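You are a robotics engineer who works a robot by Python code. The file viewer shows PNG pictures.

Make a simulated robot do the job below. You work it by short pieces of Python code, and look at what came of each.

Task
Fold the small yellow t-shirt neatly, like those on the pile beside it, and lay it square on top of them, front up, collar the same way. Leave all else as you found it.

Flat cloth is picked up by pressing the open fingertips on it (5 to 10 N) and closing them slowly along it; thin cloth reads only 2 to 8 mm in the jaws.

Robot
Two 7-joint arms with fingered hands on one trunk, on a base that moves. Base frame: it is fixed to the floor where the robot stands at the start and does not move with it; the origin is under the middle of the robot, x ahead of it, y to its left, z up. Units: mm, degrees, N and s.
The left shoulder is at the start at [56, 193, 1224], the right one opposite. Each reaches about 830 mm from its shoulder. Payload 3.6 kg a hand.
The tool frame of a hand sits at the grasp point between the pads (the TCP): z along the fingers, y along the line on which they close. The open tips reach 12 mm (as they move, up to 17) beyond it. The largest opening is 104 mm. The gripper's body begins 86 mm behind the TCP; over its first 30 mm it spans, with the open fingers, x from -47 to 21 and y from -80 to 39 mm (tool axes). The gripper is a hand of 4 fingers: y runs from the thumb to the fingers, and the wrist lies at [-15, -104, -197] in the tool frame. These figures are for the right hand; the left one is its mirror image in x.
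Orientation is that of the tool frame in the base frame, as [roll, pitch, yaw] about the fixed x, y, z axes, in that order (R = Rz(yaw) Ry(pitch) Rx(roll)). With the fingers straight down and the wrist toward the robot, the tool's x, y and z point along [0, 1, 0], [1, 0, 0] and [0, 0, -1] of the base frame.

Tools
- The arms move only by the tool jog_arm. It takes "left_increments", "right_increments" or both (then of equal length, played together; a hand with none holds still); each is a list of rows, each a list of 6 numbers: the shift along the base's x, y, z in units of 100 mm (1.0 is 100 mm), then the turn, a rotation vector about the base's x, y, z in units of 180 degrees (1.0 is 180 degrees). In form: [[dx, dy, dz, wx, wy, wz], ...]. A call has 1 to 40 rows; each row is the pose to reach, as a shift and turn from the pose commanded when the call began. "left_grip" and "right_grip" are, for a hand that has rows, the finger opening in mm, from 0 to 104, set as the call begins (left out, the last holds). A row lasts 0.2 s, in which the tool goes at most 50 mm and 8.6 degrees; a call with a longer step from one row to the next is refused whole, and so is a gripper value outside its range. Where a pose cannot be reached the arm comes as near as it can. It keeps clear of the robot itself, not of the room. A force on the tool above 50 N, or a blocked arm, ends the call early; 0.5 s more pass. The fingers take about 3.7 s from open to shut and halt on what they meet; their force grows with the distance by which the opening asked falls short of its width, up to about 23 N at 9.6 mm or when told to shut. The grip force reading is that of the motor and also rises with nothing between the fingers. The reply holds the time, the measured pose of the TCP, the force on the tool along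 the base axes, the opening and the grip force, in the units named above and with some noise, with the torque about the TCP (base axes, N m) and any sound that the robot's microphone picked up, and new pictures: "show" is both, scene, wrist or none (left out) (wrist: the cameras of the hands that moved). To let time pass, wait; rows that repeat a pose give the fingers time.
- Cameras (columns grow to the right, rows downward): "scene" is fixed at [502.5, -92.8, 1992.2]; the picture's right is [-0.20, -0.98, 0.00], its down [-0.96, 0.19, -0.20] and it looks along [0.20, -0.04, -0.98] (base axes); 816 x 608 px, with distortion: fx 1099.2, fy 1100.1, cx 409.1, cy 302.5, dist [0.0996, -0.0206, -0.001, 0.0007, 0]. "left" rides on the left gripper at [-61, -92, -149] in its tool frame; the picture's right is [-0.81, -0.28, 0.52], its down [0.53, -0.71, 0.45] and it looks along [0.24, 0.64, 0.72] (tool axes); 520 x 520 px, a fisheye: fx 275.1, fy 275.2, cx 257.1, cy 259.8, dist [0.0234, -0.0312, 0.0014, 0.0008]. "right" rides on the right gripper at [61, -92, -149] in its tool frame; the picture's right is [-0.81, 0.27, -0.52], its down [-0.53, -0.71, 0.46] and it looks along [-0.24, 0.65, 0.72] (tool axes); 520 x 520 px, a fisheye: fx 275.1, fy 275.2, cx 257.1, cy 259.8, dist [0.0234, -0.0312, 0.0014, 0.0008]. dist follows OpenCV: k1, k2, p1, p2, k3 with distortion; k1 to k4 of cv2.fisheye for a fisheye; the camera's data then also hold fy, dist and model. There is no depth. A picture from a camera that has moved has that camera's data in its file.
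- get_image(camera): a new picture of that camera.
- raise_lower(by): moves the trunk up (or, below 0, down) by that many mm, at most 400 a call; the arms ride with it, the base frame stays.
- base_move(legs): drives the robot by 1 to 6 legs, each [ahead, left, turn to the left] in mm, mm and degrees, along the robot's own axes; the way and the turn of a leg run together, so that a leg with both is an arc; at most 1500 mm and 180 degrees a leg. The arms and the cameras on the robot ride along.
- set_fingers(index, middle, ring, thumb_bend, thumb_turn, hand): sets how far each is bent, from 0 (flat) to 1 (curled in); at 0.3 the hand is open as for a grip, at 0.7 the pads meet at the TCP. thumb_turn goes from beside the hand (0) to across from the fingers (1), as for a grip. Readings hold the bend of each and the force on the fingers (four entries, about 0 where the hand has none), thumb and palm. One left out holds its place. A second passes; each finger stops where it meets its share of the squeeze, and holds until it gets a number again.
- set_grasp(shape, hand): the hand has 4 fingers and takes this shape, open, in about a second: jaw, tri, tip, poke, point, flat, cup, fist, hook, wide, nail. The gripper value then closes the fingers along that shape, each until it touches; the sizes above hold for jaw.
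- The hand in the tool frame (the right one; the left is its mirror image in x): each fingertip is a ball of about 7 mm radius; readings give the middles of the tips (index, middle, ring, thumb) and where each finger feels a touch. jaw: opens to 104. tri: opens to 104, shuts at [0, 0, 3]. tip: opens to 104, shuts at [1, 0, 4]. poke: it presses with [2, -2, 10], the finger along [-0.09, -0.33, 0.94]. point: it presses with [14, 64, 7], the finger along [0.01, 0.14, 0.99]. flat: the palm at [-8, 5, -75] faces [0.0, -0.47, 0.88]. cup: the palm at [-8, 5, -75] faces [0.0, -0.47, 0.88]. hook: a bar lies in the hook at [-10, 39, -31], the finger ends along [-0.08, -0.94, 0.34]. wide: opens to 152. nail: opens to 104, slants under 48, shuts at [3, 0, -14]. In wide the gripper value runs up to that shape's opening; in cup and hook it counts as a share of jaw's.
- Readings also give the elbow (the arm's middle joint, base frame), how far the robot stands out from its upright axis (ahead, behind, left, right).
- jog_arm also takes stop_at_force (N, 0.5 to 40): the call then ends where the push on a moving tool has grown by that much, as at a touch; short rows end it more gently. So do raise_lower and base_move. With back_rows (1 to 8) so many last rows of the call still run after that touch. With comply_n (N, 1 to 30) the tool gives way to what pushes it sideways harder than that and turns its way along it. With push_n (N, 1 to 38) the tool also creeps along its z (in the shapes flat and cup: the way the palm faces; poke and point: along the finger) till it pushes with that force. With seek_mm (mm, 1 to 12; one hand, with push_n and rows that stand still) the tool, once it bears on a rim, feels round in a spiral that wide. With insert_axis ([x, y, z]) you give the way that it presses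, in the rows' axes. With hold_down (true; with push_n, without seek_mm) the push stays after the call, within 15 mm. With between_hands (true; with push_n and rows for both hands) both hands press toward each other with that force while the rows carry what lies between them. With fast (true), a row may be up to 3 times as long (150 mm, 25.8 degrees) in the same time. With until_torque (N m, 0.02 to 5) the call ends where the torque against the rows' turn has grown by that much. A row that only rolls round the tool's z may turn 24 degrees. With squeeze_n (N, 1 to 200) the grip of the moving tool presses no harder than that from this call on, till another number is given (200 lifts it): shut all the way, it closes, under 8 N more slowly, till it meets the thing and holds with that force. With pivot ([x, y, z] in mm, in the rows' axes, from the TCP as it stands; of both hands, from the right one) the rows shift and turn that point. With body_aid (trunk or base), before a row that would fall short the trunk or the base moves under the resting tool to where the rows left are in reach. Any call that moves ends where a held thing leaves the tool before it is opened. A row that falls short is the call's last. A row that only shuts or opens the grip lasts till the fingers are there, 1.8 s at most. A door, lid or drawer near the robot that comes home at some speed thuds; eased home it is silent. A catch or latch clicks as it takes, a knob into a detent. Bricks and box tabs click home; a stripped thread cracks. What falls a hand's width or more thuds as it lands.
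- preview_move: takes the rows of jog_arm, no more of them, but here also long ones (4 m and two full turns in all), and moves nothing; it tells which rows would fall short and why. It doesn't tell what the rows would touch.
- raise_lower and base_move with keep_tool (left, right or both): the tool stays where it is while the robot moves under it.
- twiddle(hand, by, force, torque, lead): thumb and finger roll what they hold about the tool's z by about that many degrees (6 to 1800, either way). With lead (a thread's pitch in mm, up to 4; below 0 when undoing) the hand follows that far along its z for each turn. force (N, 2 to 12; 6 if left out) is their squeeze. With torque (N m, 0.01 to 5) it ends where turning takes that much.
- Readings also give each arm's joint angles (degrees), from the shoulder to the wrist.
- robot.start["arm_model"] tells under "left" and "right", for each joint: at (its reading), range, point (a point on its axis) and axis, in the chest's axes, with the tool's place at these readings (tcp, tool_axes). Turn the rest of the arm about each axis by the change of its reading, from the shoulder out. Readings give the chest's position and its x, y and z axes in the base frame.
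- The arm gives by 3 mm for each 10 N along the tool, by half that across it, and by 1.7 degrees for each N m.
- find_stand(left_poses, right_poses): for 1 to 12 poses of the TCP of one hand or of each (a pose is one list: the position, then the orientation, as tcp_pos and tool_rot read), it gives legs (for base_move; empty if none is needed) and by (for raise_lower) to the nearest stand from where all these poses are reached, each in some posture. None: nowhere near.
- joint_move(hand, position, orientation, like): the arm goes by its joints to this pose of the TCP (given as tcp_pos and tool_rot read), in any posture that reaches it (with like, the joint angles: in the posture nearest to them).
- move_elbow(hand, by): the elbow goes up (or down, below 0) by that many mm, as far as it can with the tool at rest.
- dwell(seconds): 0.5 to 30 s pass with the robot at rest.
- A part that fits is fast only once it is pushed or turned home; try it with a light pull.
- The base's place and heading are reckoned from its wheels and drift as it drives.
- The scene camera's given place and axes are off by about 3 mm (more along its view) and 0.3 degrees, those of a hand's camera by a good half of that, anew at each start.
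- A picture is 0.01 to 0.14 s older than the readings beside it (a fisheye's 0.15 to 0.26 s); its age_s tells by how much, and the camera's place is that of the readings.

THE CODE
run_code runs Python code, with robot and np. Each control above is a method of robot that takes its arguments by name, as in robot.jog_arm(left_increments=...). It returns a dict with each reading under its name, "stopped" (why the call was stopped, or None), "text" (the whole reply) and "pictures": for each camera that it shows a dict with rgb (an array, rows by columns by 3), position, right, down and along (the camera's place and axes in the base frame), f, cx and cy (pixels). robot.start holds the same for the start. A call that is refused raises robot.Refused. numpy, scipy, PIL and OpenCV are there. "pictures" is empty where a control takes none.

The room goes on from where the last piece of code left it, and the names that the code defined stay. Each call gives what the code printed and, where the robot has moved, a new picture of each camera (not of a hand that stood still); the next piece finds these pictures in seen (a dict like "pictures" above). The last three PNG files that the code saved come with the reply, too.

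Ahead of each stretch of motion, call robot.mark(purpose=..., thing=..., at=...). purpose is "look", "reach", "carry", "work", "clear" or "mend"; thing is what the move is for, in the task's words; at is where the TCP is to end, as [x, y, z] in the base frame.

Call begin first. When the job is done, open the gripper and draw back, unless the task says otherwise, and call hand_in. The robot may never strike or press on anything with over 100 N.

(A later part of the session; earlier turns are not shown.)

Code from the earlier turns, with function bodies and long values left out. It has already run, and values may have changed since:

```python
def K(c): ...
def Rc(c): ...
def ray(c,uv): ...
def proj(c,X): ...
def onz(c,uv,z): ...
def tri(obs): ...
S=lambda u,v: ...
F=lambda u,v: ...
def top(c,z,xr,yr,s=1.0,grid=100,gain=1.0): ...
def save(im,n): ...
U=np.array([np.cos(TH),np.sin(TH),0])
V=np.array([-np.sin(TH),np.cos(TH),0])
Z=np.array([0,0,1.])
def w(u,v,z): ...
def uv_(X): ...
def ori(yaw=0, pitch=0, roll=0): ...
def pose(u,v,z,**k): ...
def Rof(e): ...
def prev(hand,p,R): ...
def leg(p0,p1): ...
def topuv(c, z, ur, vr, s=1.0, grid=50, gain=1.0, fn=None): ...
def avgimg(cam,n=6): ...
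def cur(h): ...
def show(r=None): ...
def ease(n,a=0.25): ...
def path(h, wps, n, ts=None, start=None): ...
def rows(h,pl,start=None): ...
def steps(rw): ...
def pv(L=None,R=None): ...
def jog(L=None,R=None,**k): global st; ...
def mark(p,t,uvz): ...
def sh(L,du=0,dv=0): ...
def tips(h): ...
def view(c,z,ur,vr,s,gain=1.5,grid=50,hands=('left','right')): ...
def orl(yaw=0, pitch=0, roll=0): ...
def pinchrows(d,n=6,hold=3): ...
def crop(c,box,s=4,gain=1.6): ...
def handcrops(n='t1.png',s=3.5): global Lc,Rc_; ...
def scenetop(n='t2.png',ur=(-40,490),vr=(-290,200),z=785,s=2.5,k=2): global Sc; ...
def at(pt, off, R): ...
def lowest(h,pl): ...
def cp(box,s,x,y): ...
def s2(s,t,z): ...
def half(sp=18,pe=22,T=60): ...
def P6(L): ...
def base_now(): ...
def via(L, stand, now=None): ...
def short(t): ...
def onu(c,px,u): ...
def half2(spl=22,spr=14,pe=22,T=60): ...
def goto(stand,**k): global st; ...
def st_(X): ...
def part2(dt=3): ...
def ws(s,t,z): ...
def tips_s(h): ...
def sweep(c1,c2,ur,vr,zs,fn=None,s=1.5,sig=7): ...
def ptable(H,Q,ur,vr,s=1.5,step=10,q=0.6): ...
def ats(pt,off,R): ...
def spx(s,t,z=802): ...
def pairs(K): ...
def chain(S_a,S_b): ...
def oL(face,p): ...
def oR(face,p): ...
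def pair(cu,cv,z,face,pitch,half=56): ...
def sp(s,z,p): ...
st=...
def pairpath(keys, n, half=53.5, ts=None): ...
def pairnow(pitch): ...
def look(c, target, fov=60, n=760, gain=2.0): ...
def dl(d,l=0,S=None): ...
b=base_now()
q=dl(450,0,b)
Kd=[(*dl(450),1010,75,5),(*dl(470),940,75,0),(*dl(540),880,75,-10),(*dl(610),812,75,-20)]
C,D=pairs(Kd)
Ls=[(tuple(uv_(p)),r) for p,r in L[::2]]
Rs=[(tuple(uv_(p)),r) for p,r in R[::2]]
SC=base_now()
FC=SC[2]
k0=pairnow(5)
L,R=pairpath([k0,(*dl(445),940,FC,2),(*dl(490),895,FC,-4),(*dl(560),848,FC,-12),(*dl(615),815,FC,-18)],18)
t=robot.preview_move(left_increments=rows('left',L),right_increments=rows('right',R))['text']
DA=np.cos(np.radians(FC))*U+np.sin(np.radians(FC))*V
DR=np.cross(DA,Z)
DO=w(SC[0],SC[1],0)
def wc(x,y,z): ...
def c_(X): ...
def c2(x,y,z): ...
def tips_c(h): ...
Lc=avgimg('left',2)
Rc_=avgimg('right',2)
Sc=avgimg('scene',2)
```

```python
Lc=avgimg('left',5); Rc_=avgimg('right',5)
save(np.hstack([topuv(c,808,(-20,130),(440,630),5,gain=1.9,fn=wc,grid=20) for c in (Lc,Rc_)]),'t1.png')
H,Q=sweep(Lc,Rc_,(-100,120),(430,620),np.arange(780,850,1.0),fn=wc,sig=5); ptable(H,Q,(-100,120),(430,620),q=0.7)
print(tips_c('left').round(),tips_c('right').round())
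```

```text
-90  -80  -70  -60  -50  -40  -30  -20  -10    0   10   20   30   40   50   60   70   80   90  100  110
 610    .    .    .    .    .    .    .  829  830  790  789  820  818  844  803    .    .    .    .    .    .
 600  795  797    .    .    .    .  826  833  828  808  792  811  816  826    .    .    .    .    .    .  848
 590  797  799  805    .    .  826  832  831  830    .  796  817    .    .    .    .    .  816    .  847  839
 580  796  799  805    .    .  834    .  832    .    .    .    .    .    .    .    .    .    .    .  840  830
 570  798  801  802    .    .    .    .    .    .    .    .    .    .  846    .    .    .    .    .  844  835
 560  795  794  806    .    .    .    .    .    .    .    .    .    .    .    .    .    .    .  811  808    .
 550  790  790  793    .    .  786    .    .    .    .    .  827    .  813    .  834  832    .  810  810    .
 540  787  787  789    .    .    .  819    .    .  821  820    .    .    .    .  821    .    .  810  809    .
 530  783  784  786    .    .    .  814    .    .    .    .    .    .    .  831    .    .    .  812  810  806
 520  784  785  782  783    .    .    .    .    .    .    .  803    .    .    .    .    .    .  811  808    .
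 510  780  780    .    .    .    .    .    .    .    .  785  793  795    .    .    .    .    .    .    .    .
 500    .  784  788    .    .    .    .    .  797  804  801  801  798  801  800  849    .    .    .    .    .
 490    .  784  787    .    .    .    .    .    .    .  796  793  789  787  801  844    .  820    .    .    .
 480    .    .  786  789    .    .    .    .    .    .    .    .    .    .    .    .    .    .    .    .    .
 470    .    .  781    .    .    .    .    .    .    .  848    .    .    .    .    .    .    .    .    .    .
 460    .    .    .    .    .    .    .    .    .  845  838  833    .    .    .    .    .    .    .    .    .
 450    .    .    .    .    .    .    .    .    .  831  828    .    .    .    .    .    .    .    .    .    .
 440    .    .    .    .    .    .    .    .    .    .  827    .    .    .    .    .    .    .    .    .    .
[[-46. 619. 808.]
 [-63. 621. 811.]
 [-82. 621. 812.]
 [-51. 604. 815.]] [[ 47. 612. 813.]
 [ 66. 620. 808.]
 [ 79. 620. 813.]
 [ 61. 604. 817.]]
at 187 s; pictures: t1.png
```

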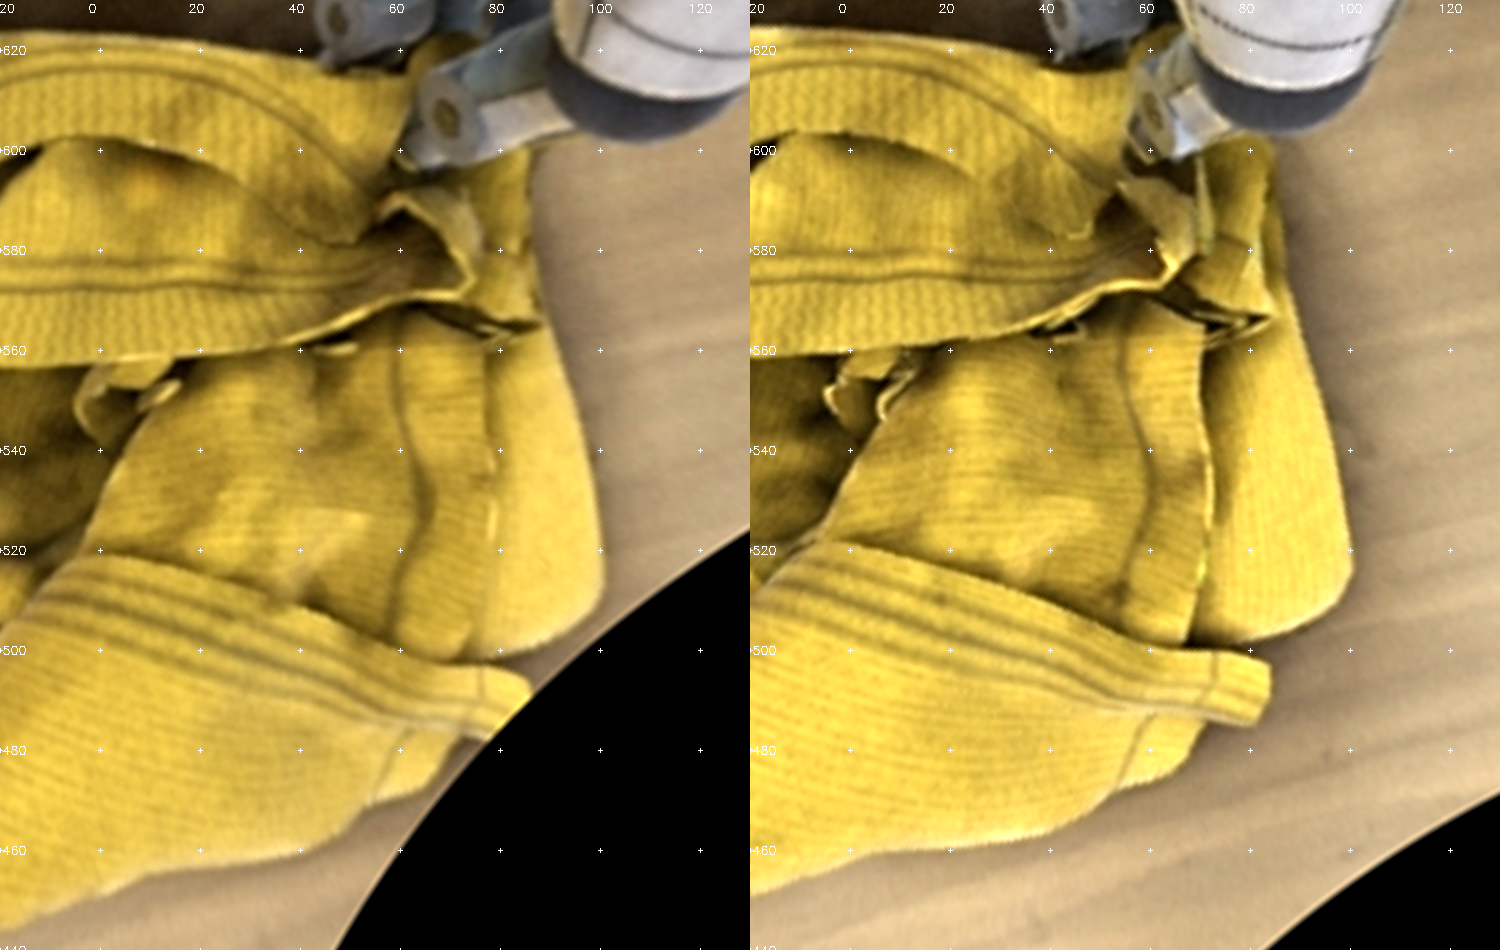

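```python
Sc=avgimg('scene',6); Lc=avgimg('left',6); Rc_=avgimg('right',6)
save(topuv(Sc,805,(-250,250),(280,720),s=2.0,grid=50,gain=1.2,fn=wc),'a.png')
save(np.hstack([crop(Lc,(0,0,520,520),2,1.6),crop(Rc_,(0,0,520,520),2,1.6)]),'b.png')
save(Sc['rgb'],'c.png')
show()
print(tips_c('left').round(),tips_c('right').round())
print(c_(Sc['position']))
```

```text
t 187.1 stopped None
left uvz [323.  134.5 815.2] F [0.1, -0.3, -0.1] w 0.0 gf 23.0 ff [0.0, 0.0, 0.0, 0.1, 0.0, 0.0] 
   tips [[-6.6, 7.5, 5.4], [9.5, 4.9, 1.9], [27.9, 0.5, 0.1], [-5.4, -9.5, 3.6]] 
   q [77.8, 7.3, -49.1, 46.9, 42.1, -68.3, 17.2] elb [  94. -109. 1064.]
right uvz [427.2 107.6 815.6] F [-0.8, -0.5, 0.7] w 0.0 gf 22.7 ff [0.0, 0.1, 0.0, 0.0, 0.0, 0.0] 
   tips [[6.0, -1.3, 3.3], [-13.9, 4.0, 5.5], [-26.6, 0.3, -0.2], [-6.2, -12.5, 2.1]] 
   q [102.3, 11.6, -115.1, 48.5, 94.8, -43.7, 31.9] elb [ 528. -186. 1158.]
  > left joints allow a turn about the tool's z of: [30.0, -30.0]
  > right joints allow a turn about the tool's z of: [30.0, -30.0]
  > stops so far: 1
[[-46. 619. 808.]
 [-63. 621. 811.]
 [-82. 621. 812.]
 [-51. 604. 815.]] [[ 47. 612. 813.]
 [ 66. 620. 808.]
 [ 79. 620. 813.]
 [ 61. 604. 817.]]
[-442.61743517  473.73959733 1992.2       ]
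at 187 s; pictures: a.png, c.png
```

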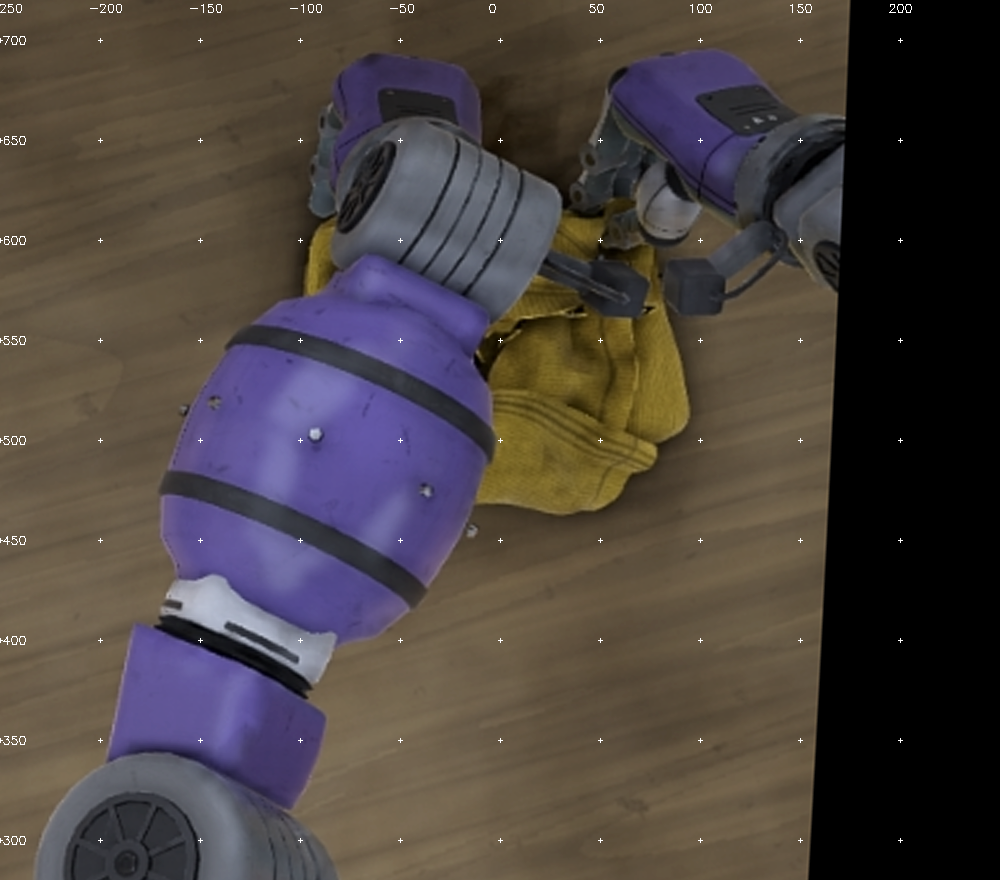

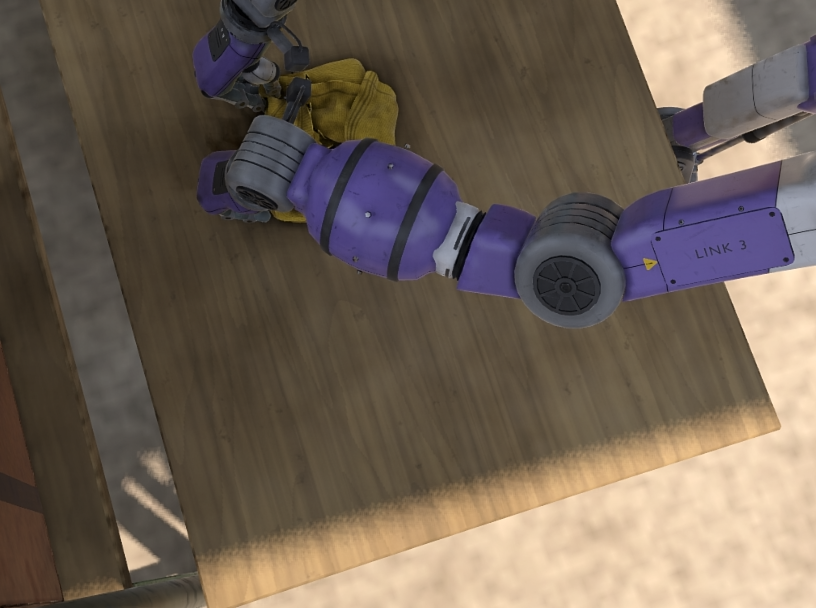

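```python
save(look(Lc,wc(0,540,810),80,800,2.0),'a.png')
save(look(Rc_,wc(20,540,810),80,800,2.0),'b.png')
print(c_(Lc['position']),c_(Rc_['position']))
```

```text
[-20.77920727 566.05730677 990.2       ] [ 15.82461991 567.44649211 990.2       ]
at 187 s; pictures: a.png, b.png
```

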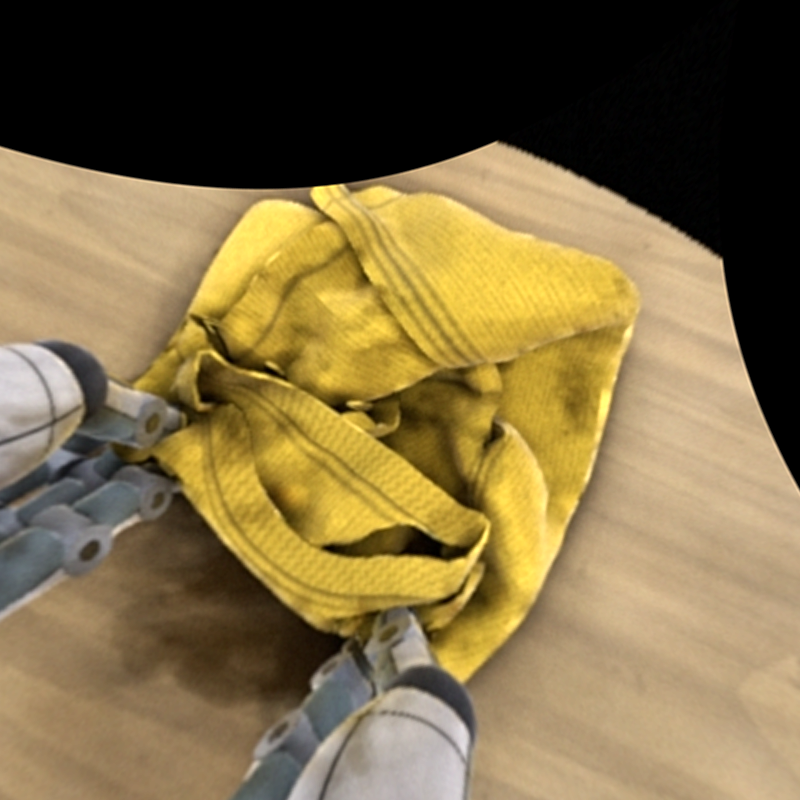

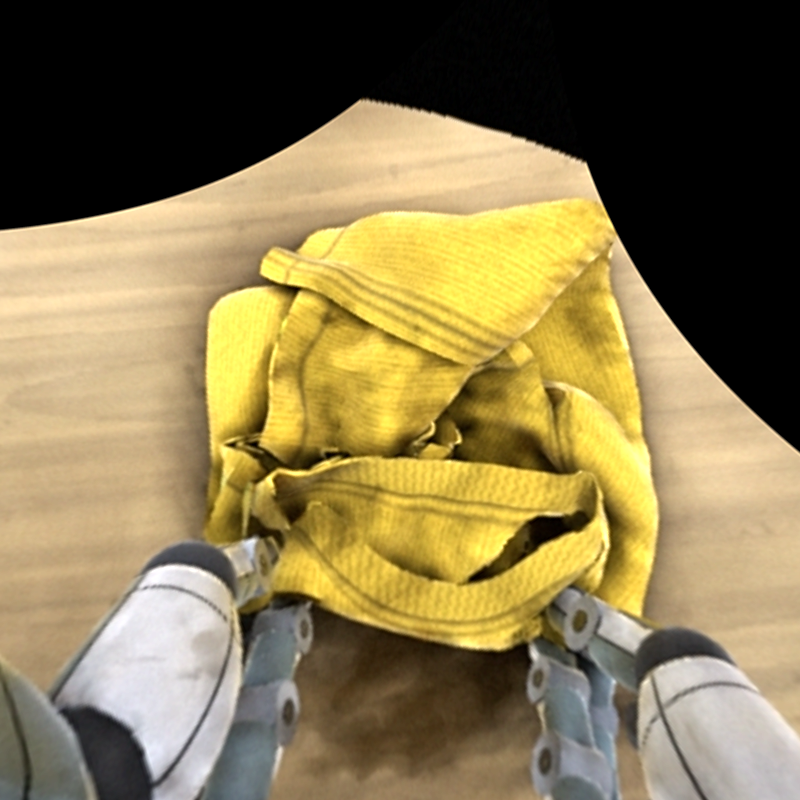

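```python
ims=[topuv(c,820,(-20,140),(440,640),s=3.0,grid=20,gain=g,fn=wc) for c,g in ((Sc,1.5),(Rc_,1.8),(Lc,1.8))]
save(np.hstack(ims[:2]),'a.png')
save(np.hstack(ims[1:]),'b.png')
print(st['text'])
```

```text
time_s: 187.1
left_tcp_pos: [907.5, -11.4, 815.2]
left_tool_rot: [-161.9, 5.9, 160.2]
left_wrist_force: [0.1, -0.3, -0.1]
left_torque: [0.05, -0.01, 0.0]
left_gripper_width: 0.0
left_gripper_force: 23.0
left_shape: jaw
left_bend: [0.66, 0.71, 0.72, 0.7, 0.99]
left_finger forces: [0.0, 0.0, 0.0, 0.1, 0.0, 0.0]
left_fingertips: [[-6.6, 7.5, 5.4], [9.5, 4.9, 1.9], [27.9, 0.5, 0.1], [-5.4, -9.5, 3.6]]
left_joint angles: [77.8, 7.3, -49.1, 46.9, 42.1, -68.3, 17.2]
left_elbow: [706.0, -278.0, 1064.0]
right_tcp_pos: [1014.0, -26.9, 815.6]
right_tool_rot: [-162.2, -5.4, -179.4]
right_wrist_force: [-0.8, -0.5, 0.7]
right_torque: [-0.01, -0.07, -0.04]
right_gripper_width: 0.0
right_gripper_force: 22.7
right_shape: jaw
right_bend: [0.71, 0.7, 0.72, 0.66, 1.0]
right_finger forces: [0.0, 0.1, 0.0, 0.0, 0.0, 0.0]
right_fingertips: [[6.0, -1.3, 3.3], [-13.9, 4.0, 5.5], [-26.6, 0.3, -0.2], [-6.2, -12.5, 2.1]]
right_joint angles: [102.3, 11.6, -115.1, 48.5, 94.8, -43.7, 31.9]
right_elbow: [1146.0, -308.0, 1158.0]
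left joints allow a turn about the tool's z of: [30.0, -30.0]
right joints allow a turn about the tool's z of: [30.0, -30.0]
trunk travel left (down, up): [-455.0, 81.0]
robot x, y, heading: [869.0, -627.4, 81.5]
stands out: [690.0, 260.0, 290.0, 310.0]
chest position: [871.2, -592.2, 1233.9]
chest axes: [[0.1387, 0.9128, -0.384], [-0.9886, 0.1503, 0.0001], [0.0578, 0.3797, 0.9233]]
stops so far: 1
at 187 s; pictures: a.png, b.png
```

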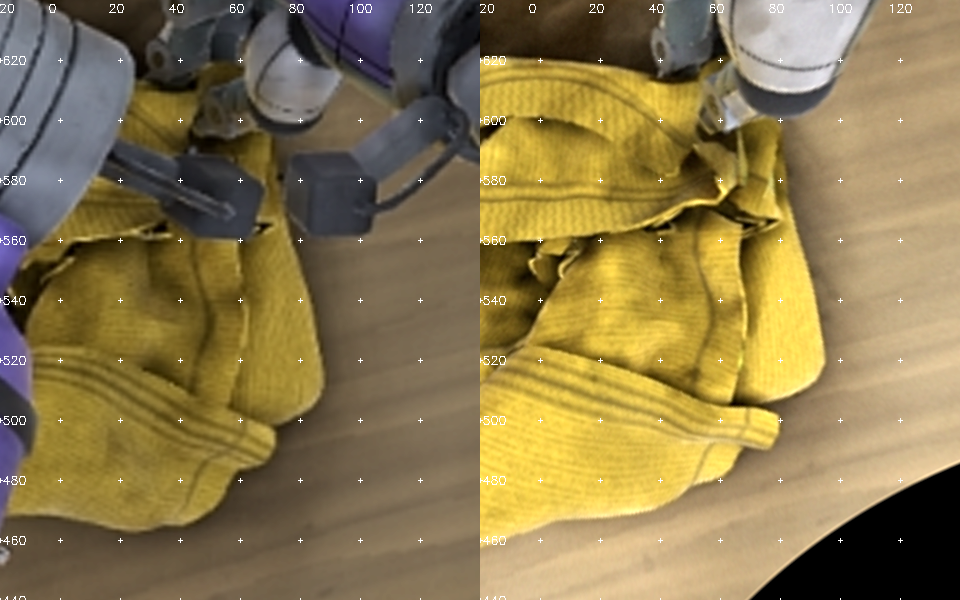

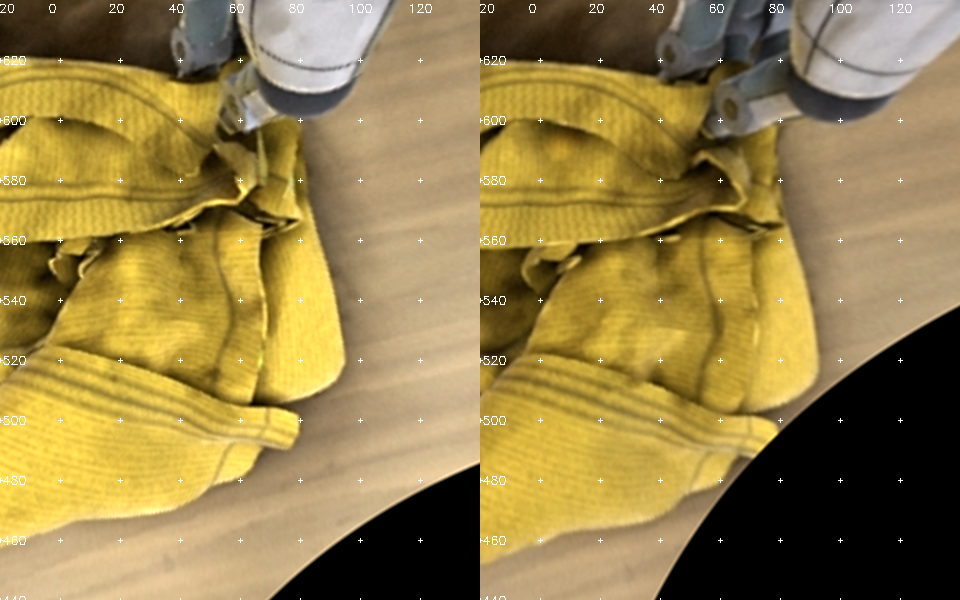

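```python
def oc(yaw=0,pitch=0,roll=0): return orl(FC-90+yaw,pitch,roll)
K1=[(c2(56,612,850),oR(FC,-15)),(c2(66,570,872),oc(50,-6,3)),(c2(64,532,850),oc(85,0,0)),(c2(62,530,812),oc(85,0,0))]
K2=[(c2(58,500,870),oc(75,0,0)),(c2(40,400,900),oc(45,0,0)),(c2(22,310,860),oc(20,0,0)),(c2(15,268,812),oc(10,0,0))]
print(short(pv(R=K1+K2)))
print(robot.preview_move(right_increments=rows('right',[(w(*p),r) for p,r in K1]))['text'])
```

```text
every row is in reach
every row is in reach
right fingertips at the last pose, as now bent (base frame): [[1009.0, -119.0, 808.0], [1009.0, -98.0, 806.0], [1016.0, -87.0, 811.0], [1023.0, -110.0, 809.0]]
at 187 s; pictures: scene
```

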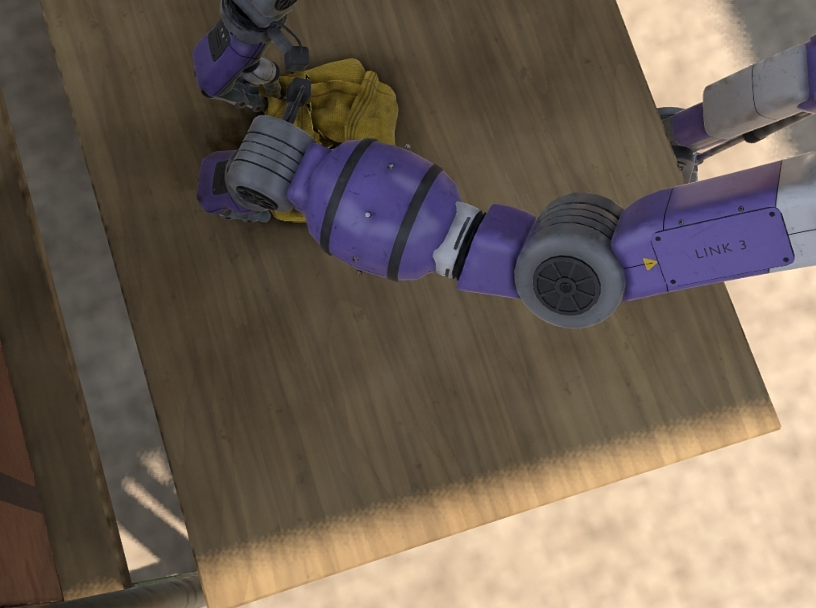

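```python
mark('mend','yellow t-shirt hem (unfold it after the slip)',c2(62,530,812))
p0,R0=cur('right')
pl=[(p0,R0)]*3+path('right',K1[:3],14)
print(steps(rows('right',pl)))
jog(R=pl,right_grip=52); show()
Sc=avgimg('scene',4); Lc=avgimg('left',4); Rc_=avgimg('right',4)
save(np.hstack([topuv(c,825,(-20,140),(440,640),s=3.0,grid=20,gain=g,fn=wc) for c,g in ((Sc,1.5),(Lc,1.8))]),'a.png')
save(look(Rc_,wc(55,550,815),60,800,2.0),'b.png')
print(tips_c('right').round())
```

```text
(np.float64(16.0), np.float64(7.8))
t 191.9 stopped None
left uvz [322.5 134.6 814.8] F [0.1, -0.2, 0.0] w 0.0 gf 23.0 ff [0.0, 0.0, 0.0, 0.0, 0.0, 0.1] 
   tips [[-6.6, 7.5, 5.4], [9.5, 4.9, 1.9], [27.9, 0.5, 0.1], [-5.4, -9.5, 3.6]] 
   q [77.8, 7.4, -49.1, 46.9, 42.1, -68.3, 17.2] elb [  94. -109. 1064.]
right uvz [415.3  23.9 849.5] F [-0.2, -0.5, -0.1] w 51.9 gf 0.0 ff [0.0, 0.1, 0.0, 0.0, 0.0, 0.1] 
   tips [[6.2, 32.5, 4.1], [-10.3, 33.3, 4.5], [-27.9, 34.1, -0.1], [0.1, -33.9, 2.2]] 
   q [96.6, 32.4, -97.6, 73.2, 114.7, -46.8, -60.0] elb [ 622. -249. 1146.]
  > right joints allow a turn about the tool's z of: [20.0, -50.0]
  > stops so far: 1
[[ 30. 528. 845.]
 [ 31. 545. 845.]
 [ 31. 562. 850.]
 [ 97. 528. 847.]]
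at 192 s; pictures: scene, right, a.png, b.png
```

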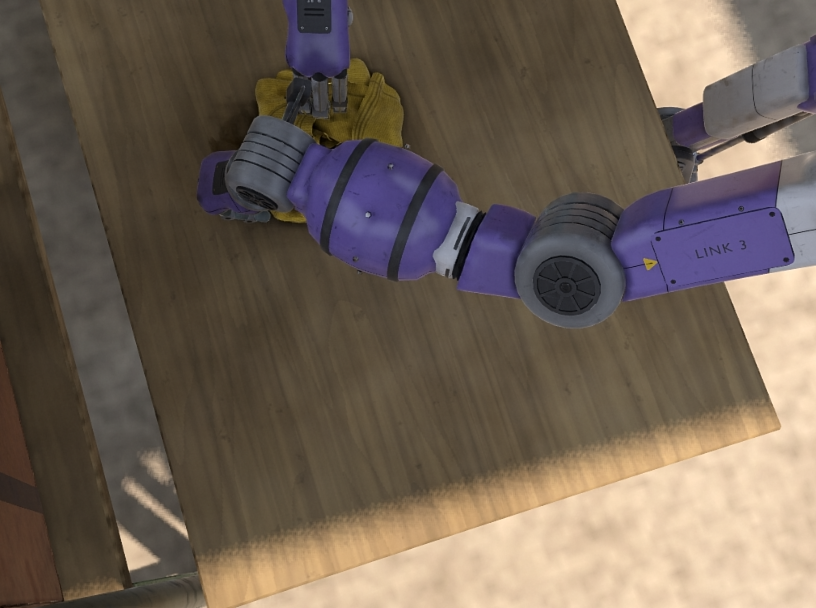

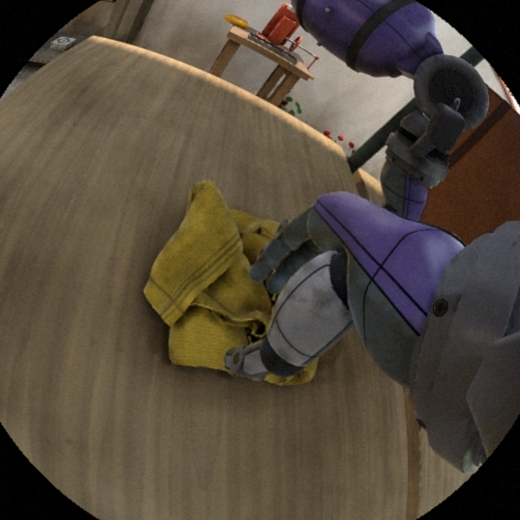

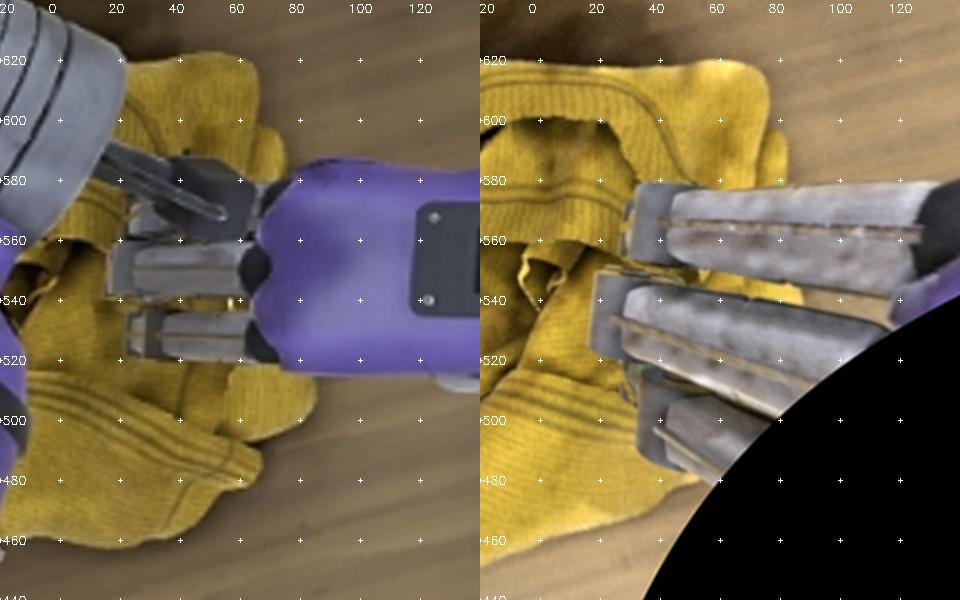

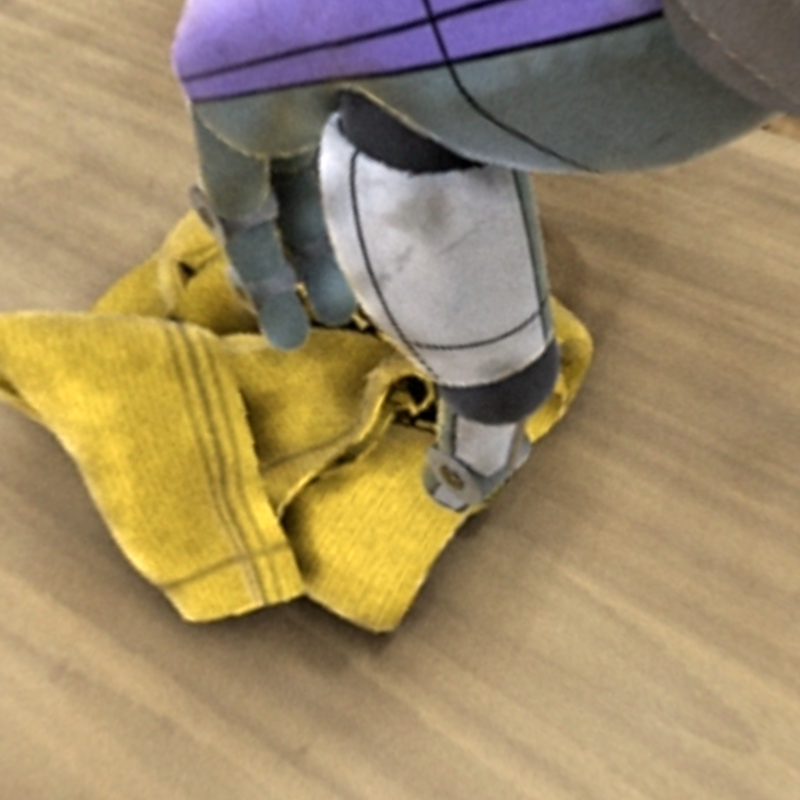

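```python
save(look(Rc_,wc(62,545,815),30,800,2.0),'b.png')
ims=[topuv(Rc_,z,(0,130),(450,620),s=2.5,grid=20,gain=1.8,fn=wc) for z in (800,815,830)]
save(np.hstack(ims),'a.png')
print(c_(Rc_['position']))
```

```text
[149.33861698 463.03761994 998.4       ]
at 192 s; pictures: b.png, a.png
```

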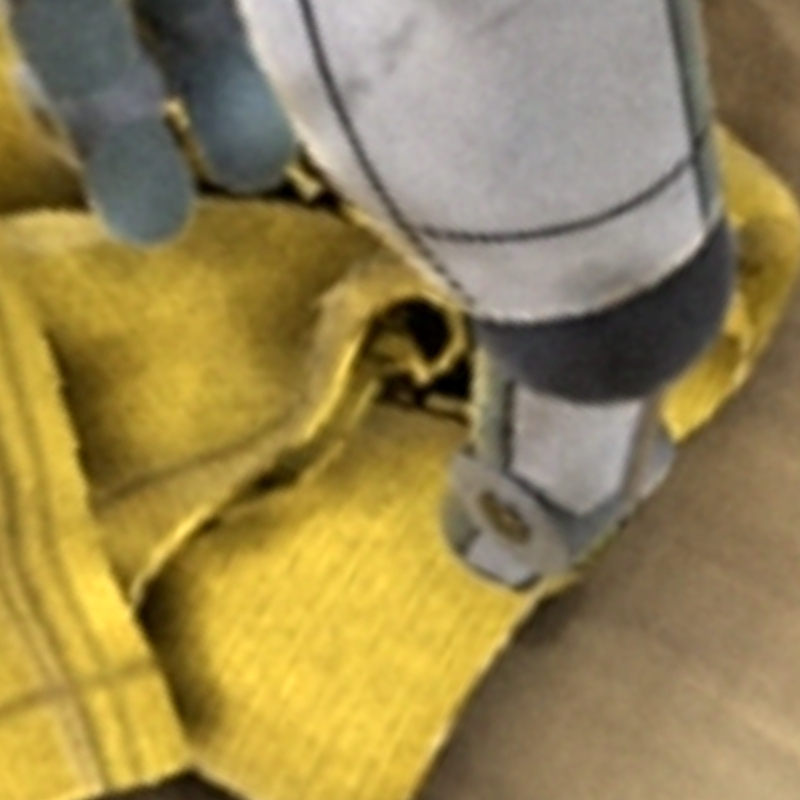

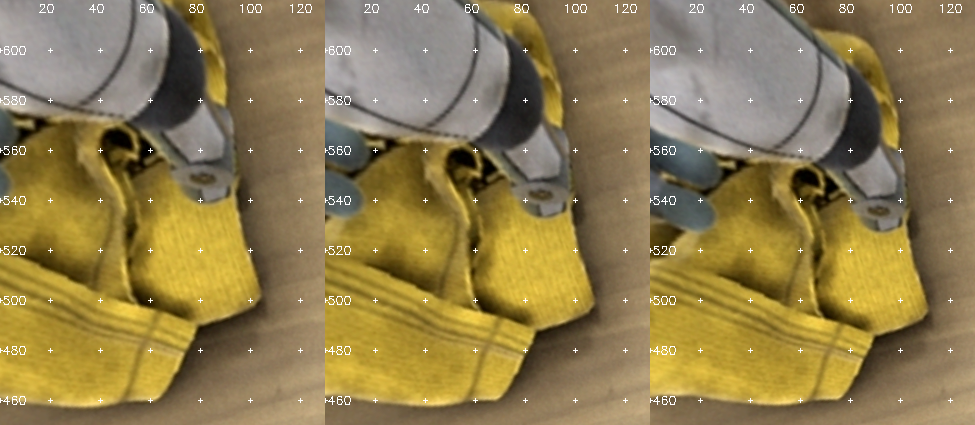

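```python
pl=path('right',[(c2(61,525,814),oc(85,0,0))],5)
jog(R=pl); 
p0,R0=pl[-1]
jog(R=[(p0,R0)]*2,right_grip=0); show()
Rc_=avgimg('right',3)
save(look(Rc_,wc(55,540,815),55,800,2.0),'b.png')
print(tips_c('right').round())
```

```text
t 194.2 stopped None
left uvz [322.5 134.4 814.8] F [0.1, -0.2, 0.0] w 0.0 gf 23.0 ff [0.1, 0.1, 0.1, 0.1, 0.1, 0.1] 
   tips [[-6.6, 7.5, 5.4], [9.5, 4.9, 1.9], [27.9, 0.5, 0.1], [-5.4, -9.5, 3.6]] 
   q [77.7, 7.3, -49.1, 46.9, 42.1, -68.3, 17.2] elb [  94. -109. 1064.]
right uvz [411.3  18.4 813.7] F [-0.4, -0.5, 0.2] w 36.8 gf 0.0 ff [0.1, 0.0, 0.0, 0.0, 0.0, 0.1] 
   tips [[6.3, 25.0, 3.7], [-10.8, 23.2, 3.6], [-26.9, 24.0, 0.3], [0.2, -25.6, 3.0]] 
   q [92.1, 30.8, -96.9, 70.3, 113.6, -44.7, -62.5] elb [ 613. -250. 1124.]
  > right joints allow a turn about the tool's z of: [20.0, -50.0]
  > stops so far: 1
[[ 35. 521. 810.]
 [ 38. 538. 810.]
 [ 39. 554. 813.]
 [ 86. 523. 811.]]
at 194 s; pictures: scene, right, b.png
```

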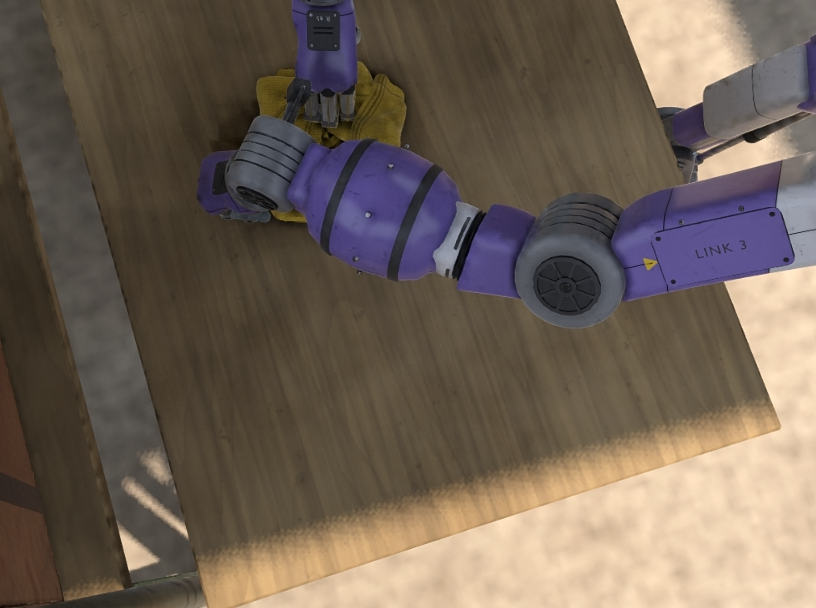

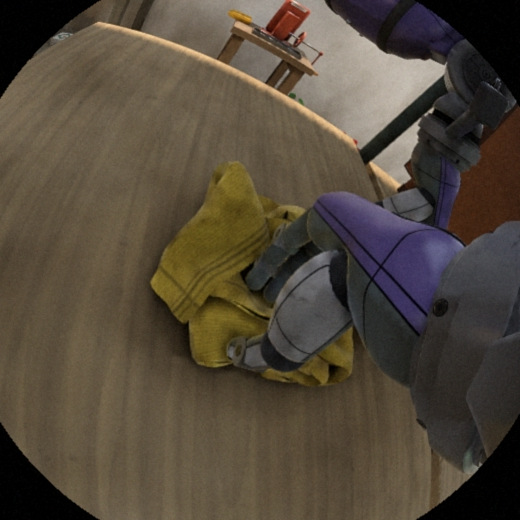

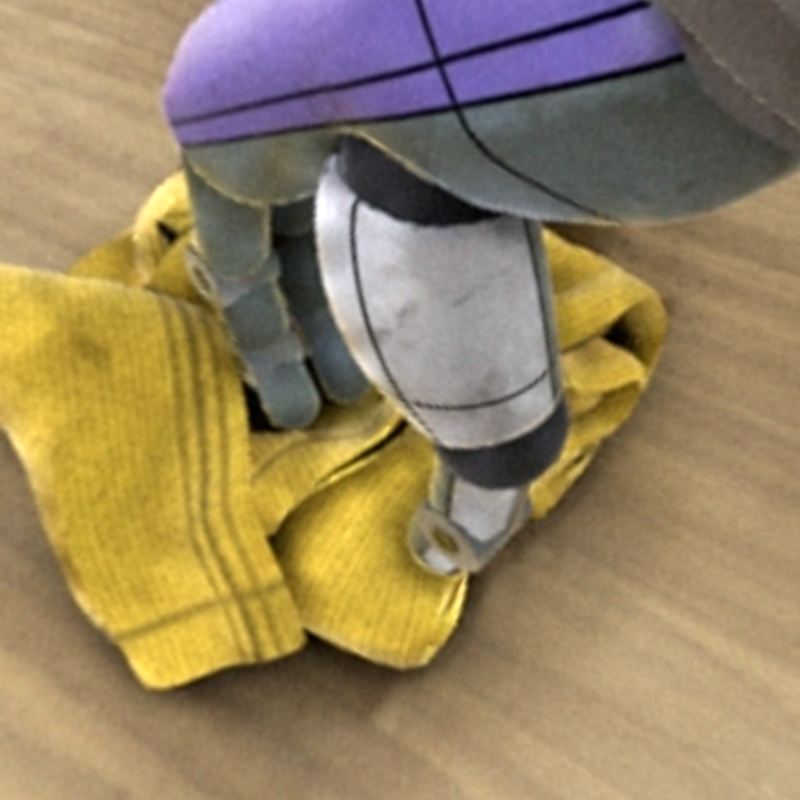

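```python
st=robot.dwell(seconds=0.5); show()
Rc_=avgimg('right',3)
save(look(Rc_,wc(55,540,815),55,800,2.0),'b.png')
```

```text
t 198.4 stopped None
left uvz [322.6 134.3 814.8] F [0.3, -0.3, 0.1] w 0.0 gf 23.2 ff [0.1, 0.0, 0.1, 0.1, 0.0, 0.0] 
   tips [[-6.6, 7.5, 5.4], [9.5, 4.9, 1.9], [27.9, 0.5, 0.1], [-5.4, -9.5, 3.6]] 
   q [77.7, 7.3, -49.1, 46.9, 42.1, -68.3, 17.2] elb [  94. -109. 1064.]
right uvz [411.2  18.6 813.9] F [-0.7, 0.2, 1.0] w 0.0 gf 22.8 ff [0.0, 0.0, 0.0, 0.0, 0.0, 0.1] 
   tips [[7.9, 5.6, 4.1], [-6.7, 4.1, 6.6], [-28.7, 0.1, 0.6], [1.2, -13.7, 4.6]] 
   q [92.2, 30.8, -96.9, 70.3, 113.6, -44.7, -62.5] elb [ 613. -250. 1125.]
  > stops so far: 1
at 199 s; pictures: scene, right, b.png
```

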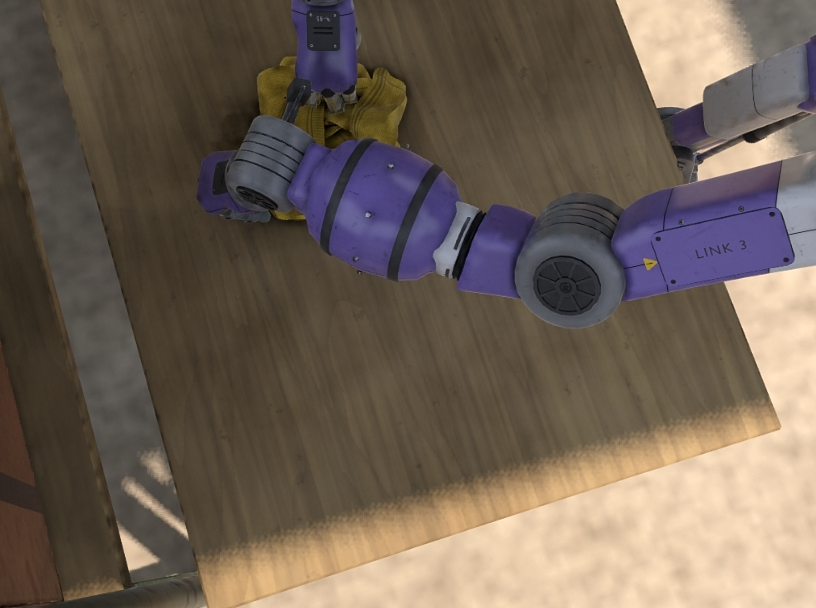

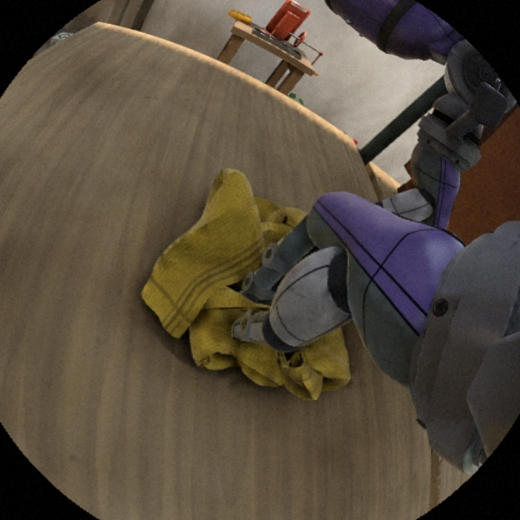

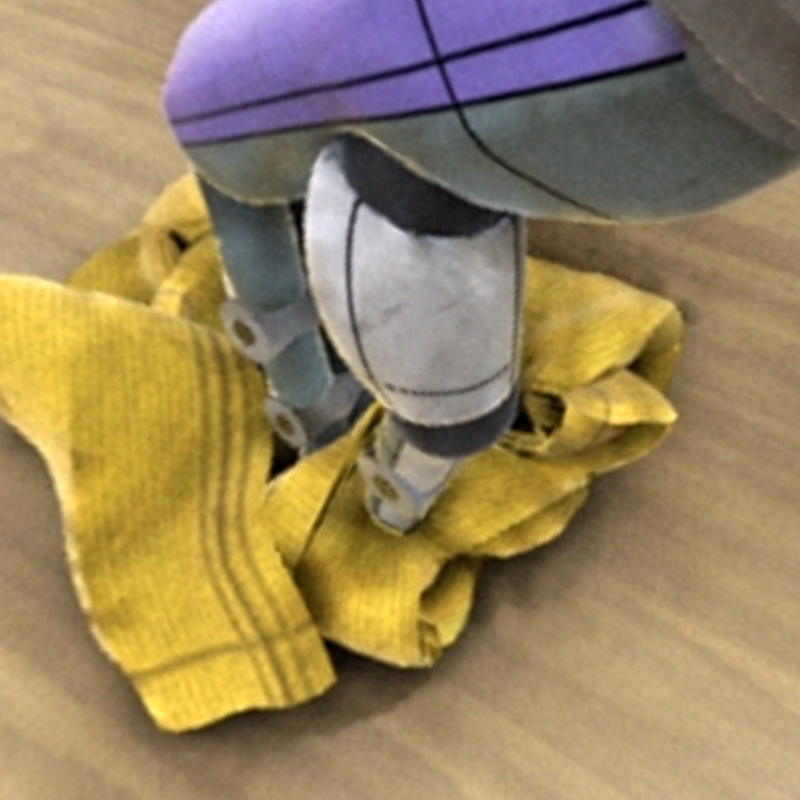

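```python
mark('mend','yellow t-shirt hem (pull it toward me)',c2(15,268,812))
jog(R=path('right',[(c2(58,505,868),oc(78,0,0))],5)); show()
Rc_=avgimg('right',3); Lc=avgimg('left',3)
save(look(Rc_,wc(50,530,825),60,800,2.0),'b.png')
save(look(Lc,wc(30,560,815),70,800,2.0),'a.png')
```

```text
t 199.9 stopped None
left uvz [322.9 134.2 815. ] F [1.3, -1.3, 0.6] w 0.0 gf 23.1 ff [0.1, 0.0, 0.0, 0.1, 0.1, 0.1] 
   tips [[-6.6, 7.5, 5.4], [9.5, 4.9, 1.9], [27.9, 0.5, 0.1], [-5.4, -9.5, 3.6]] 
   q [77.8, 7.4, -49.1, 47.1, 42.1, -68.4, 17.3] elb [  94. -109. 1063.]
right uvz [403.4  -1.4 867.4] F [-1.3, 0.8, -1.1] w 0.0 gf 22.9 ff [0.0, 0.0, 0.1, 0.1, 0.1, 0.0] 
   tips [[7.9, 5.6, 4.1], [-6.7, 4.1, 6.6], [-30.3, 3.0, 1.4], [1.2, -13.7, 4.6]] 
   q [101.3, 38.0, -103.1, 87.8, 106.5, -38.3, -41.1] elb [ 645. -265. 1168.]
  > right joints allow a turn about the tool's z of: [10.0, -120.0]
  > stops so far: 1
at 200 s; pictures: scene, right, b.png, a.png
```

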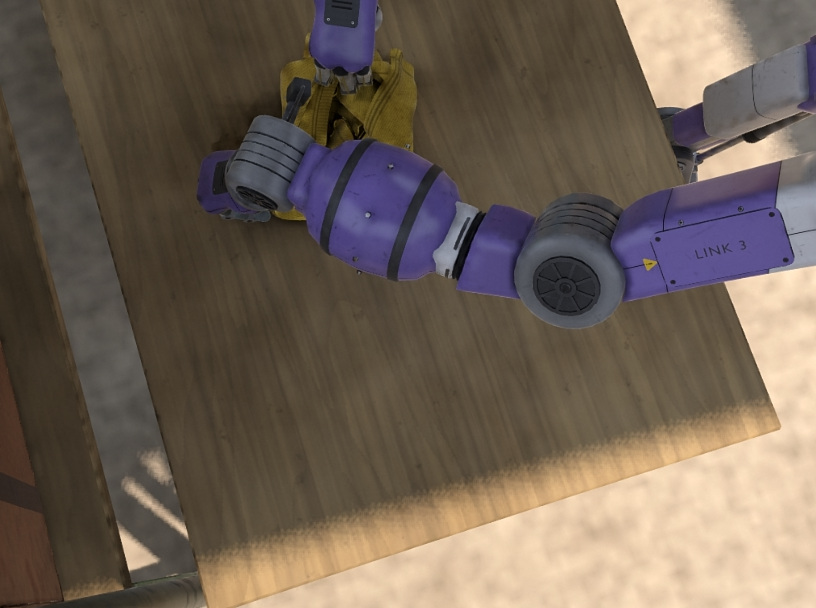

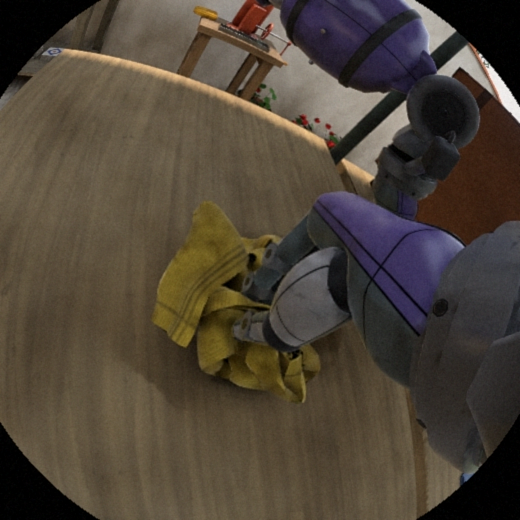

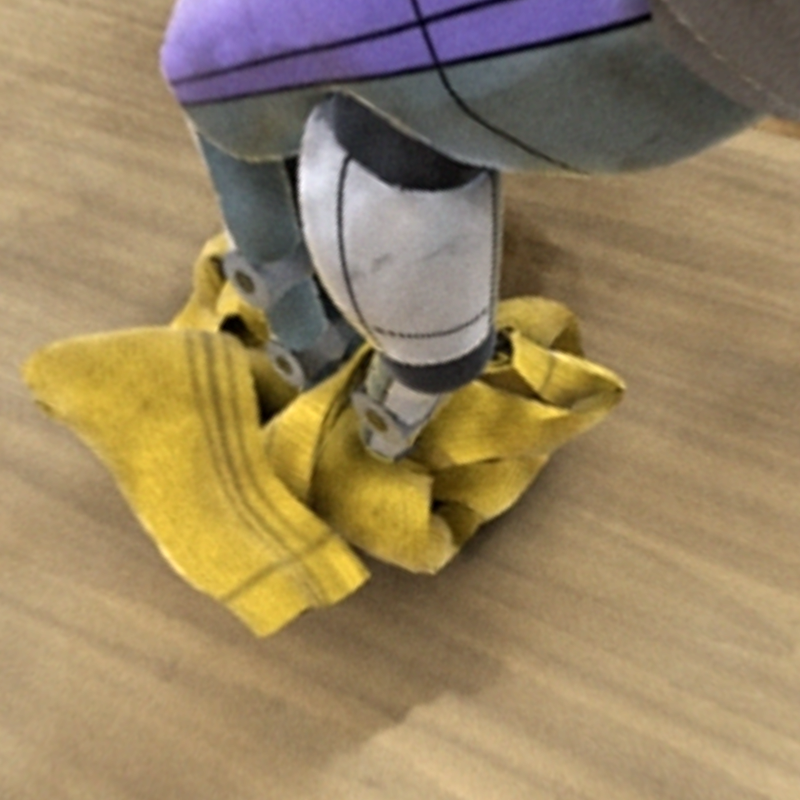

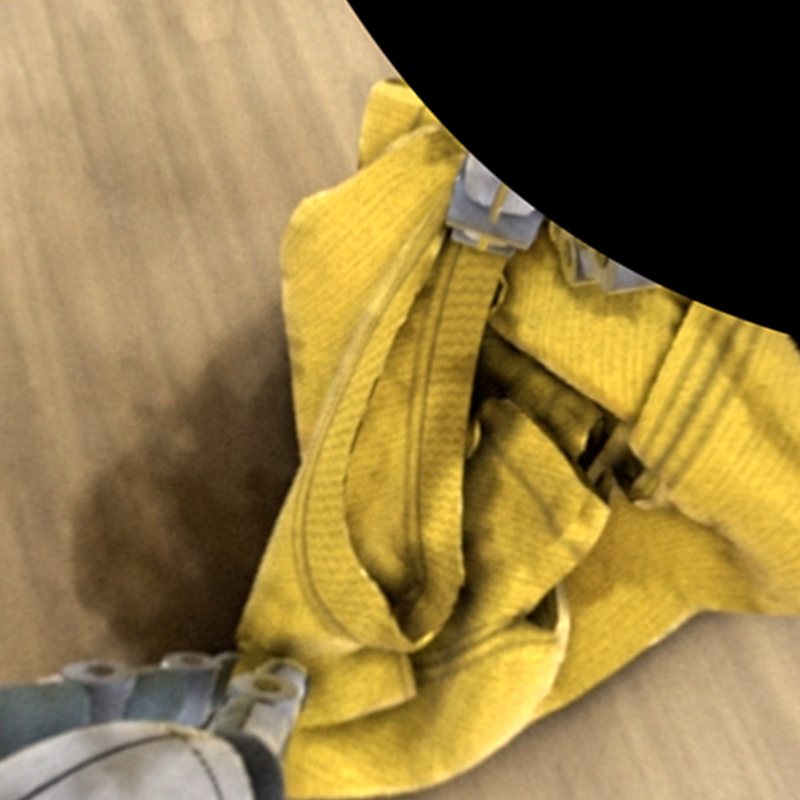

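```python
print(st['right_bend'])
st=robot.set_fingers(ring=0.25,hand='right'); show(); print(st['right_bend'])
Rc_=avgimg('right',3); Lc=avgimg('left',3); Sc=avgimg('scene',4)
save(look(Rc_,wc(50,530,825),60,800,2.0),'b.png')
save(look(Lc,wc(30,560,815),70,800,2.0),'a.png')
save(topuv(Sc,825,(-80,160),(410,650),s=3.3,grid=20,gain=1.5,fn=wc),'c.png')
```

```text
[0.7, 0.7, 0.7, 0.7, 1.0]
t 205.0 stopped None
left uvz [322.5 134.5 814.7] F [0.2, -0.5, 0.0] w 0.0 gf 23.0 ff [0.1, 0.0, 0.0, 0.0, 0.0, 0.0] 
   tips [[-6.6, 7.5, 5.4], [9.5, 4.9, 1.9], [27.9, 0.5, 0.1], [-5.4, -9.5, 3.6]] 
   q [77.8, 7.4, -49.1, 47.1, 42.1, -68.4, 17.3] elb [  94. -109. 1063.]
right uvz [403.6  -1.3 867.4] F [-0.4, 0.2, -0.6] w 4.0 gf 0.0 ff [0.0, 0.0, 0.0, 0.0, 0.1, 0.0] 
   tips [[7.9, 5.6, 4.1], [-6.4, 4.8, 6.6], [-26.5, 45.5, 6.4], [1.2, -13.7, 4.6]] 
   q [101.3, 38.0, -103.0, 87.7, 106.6, -38.3, -41.1] elb [ 645. -265. 1168.]
  > stops so far: 1
[0.7, 0.7, 0.39, 0.7, 1.0]
at 205 s; pictures: scene, right, b.png, a.png, c.png
```

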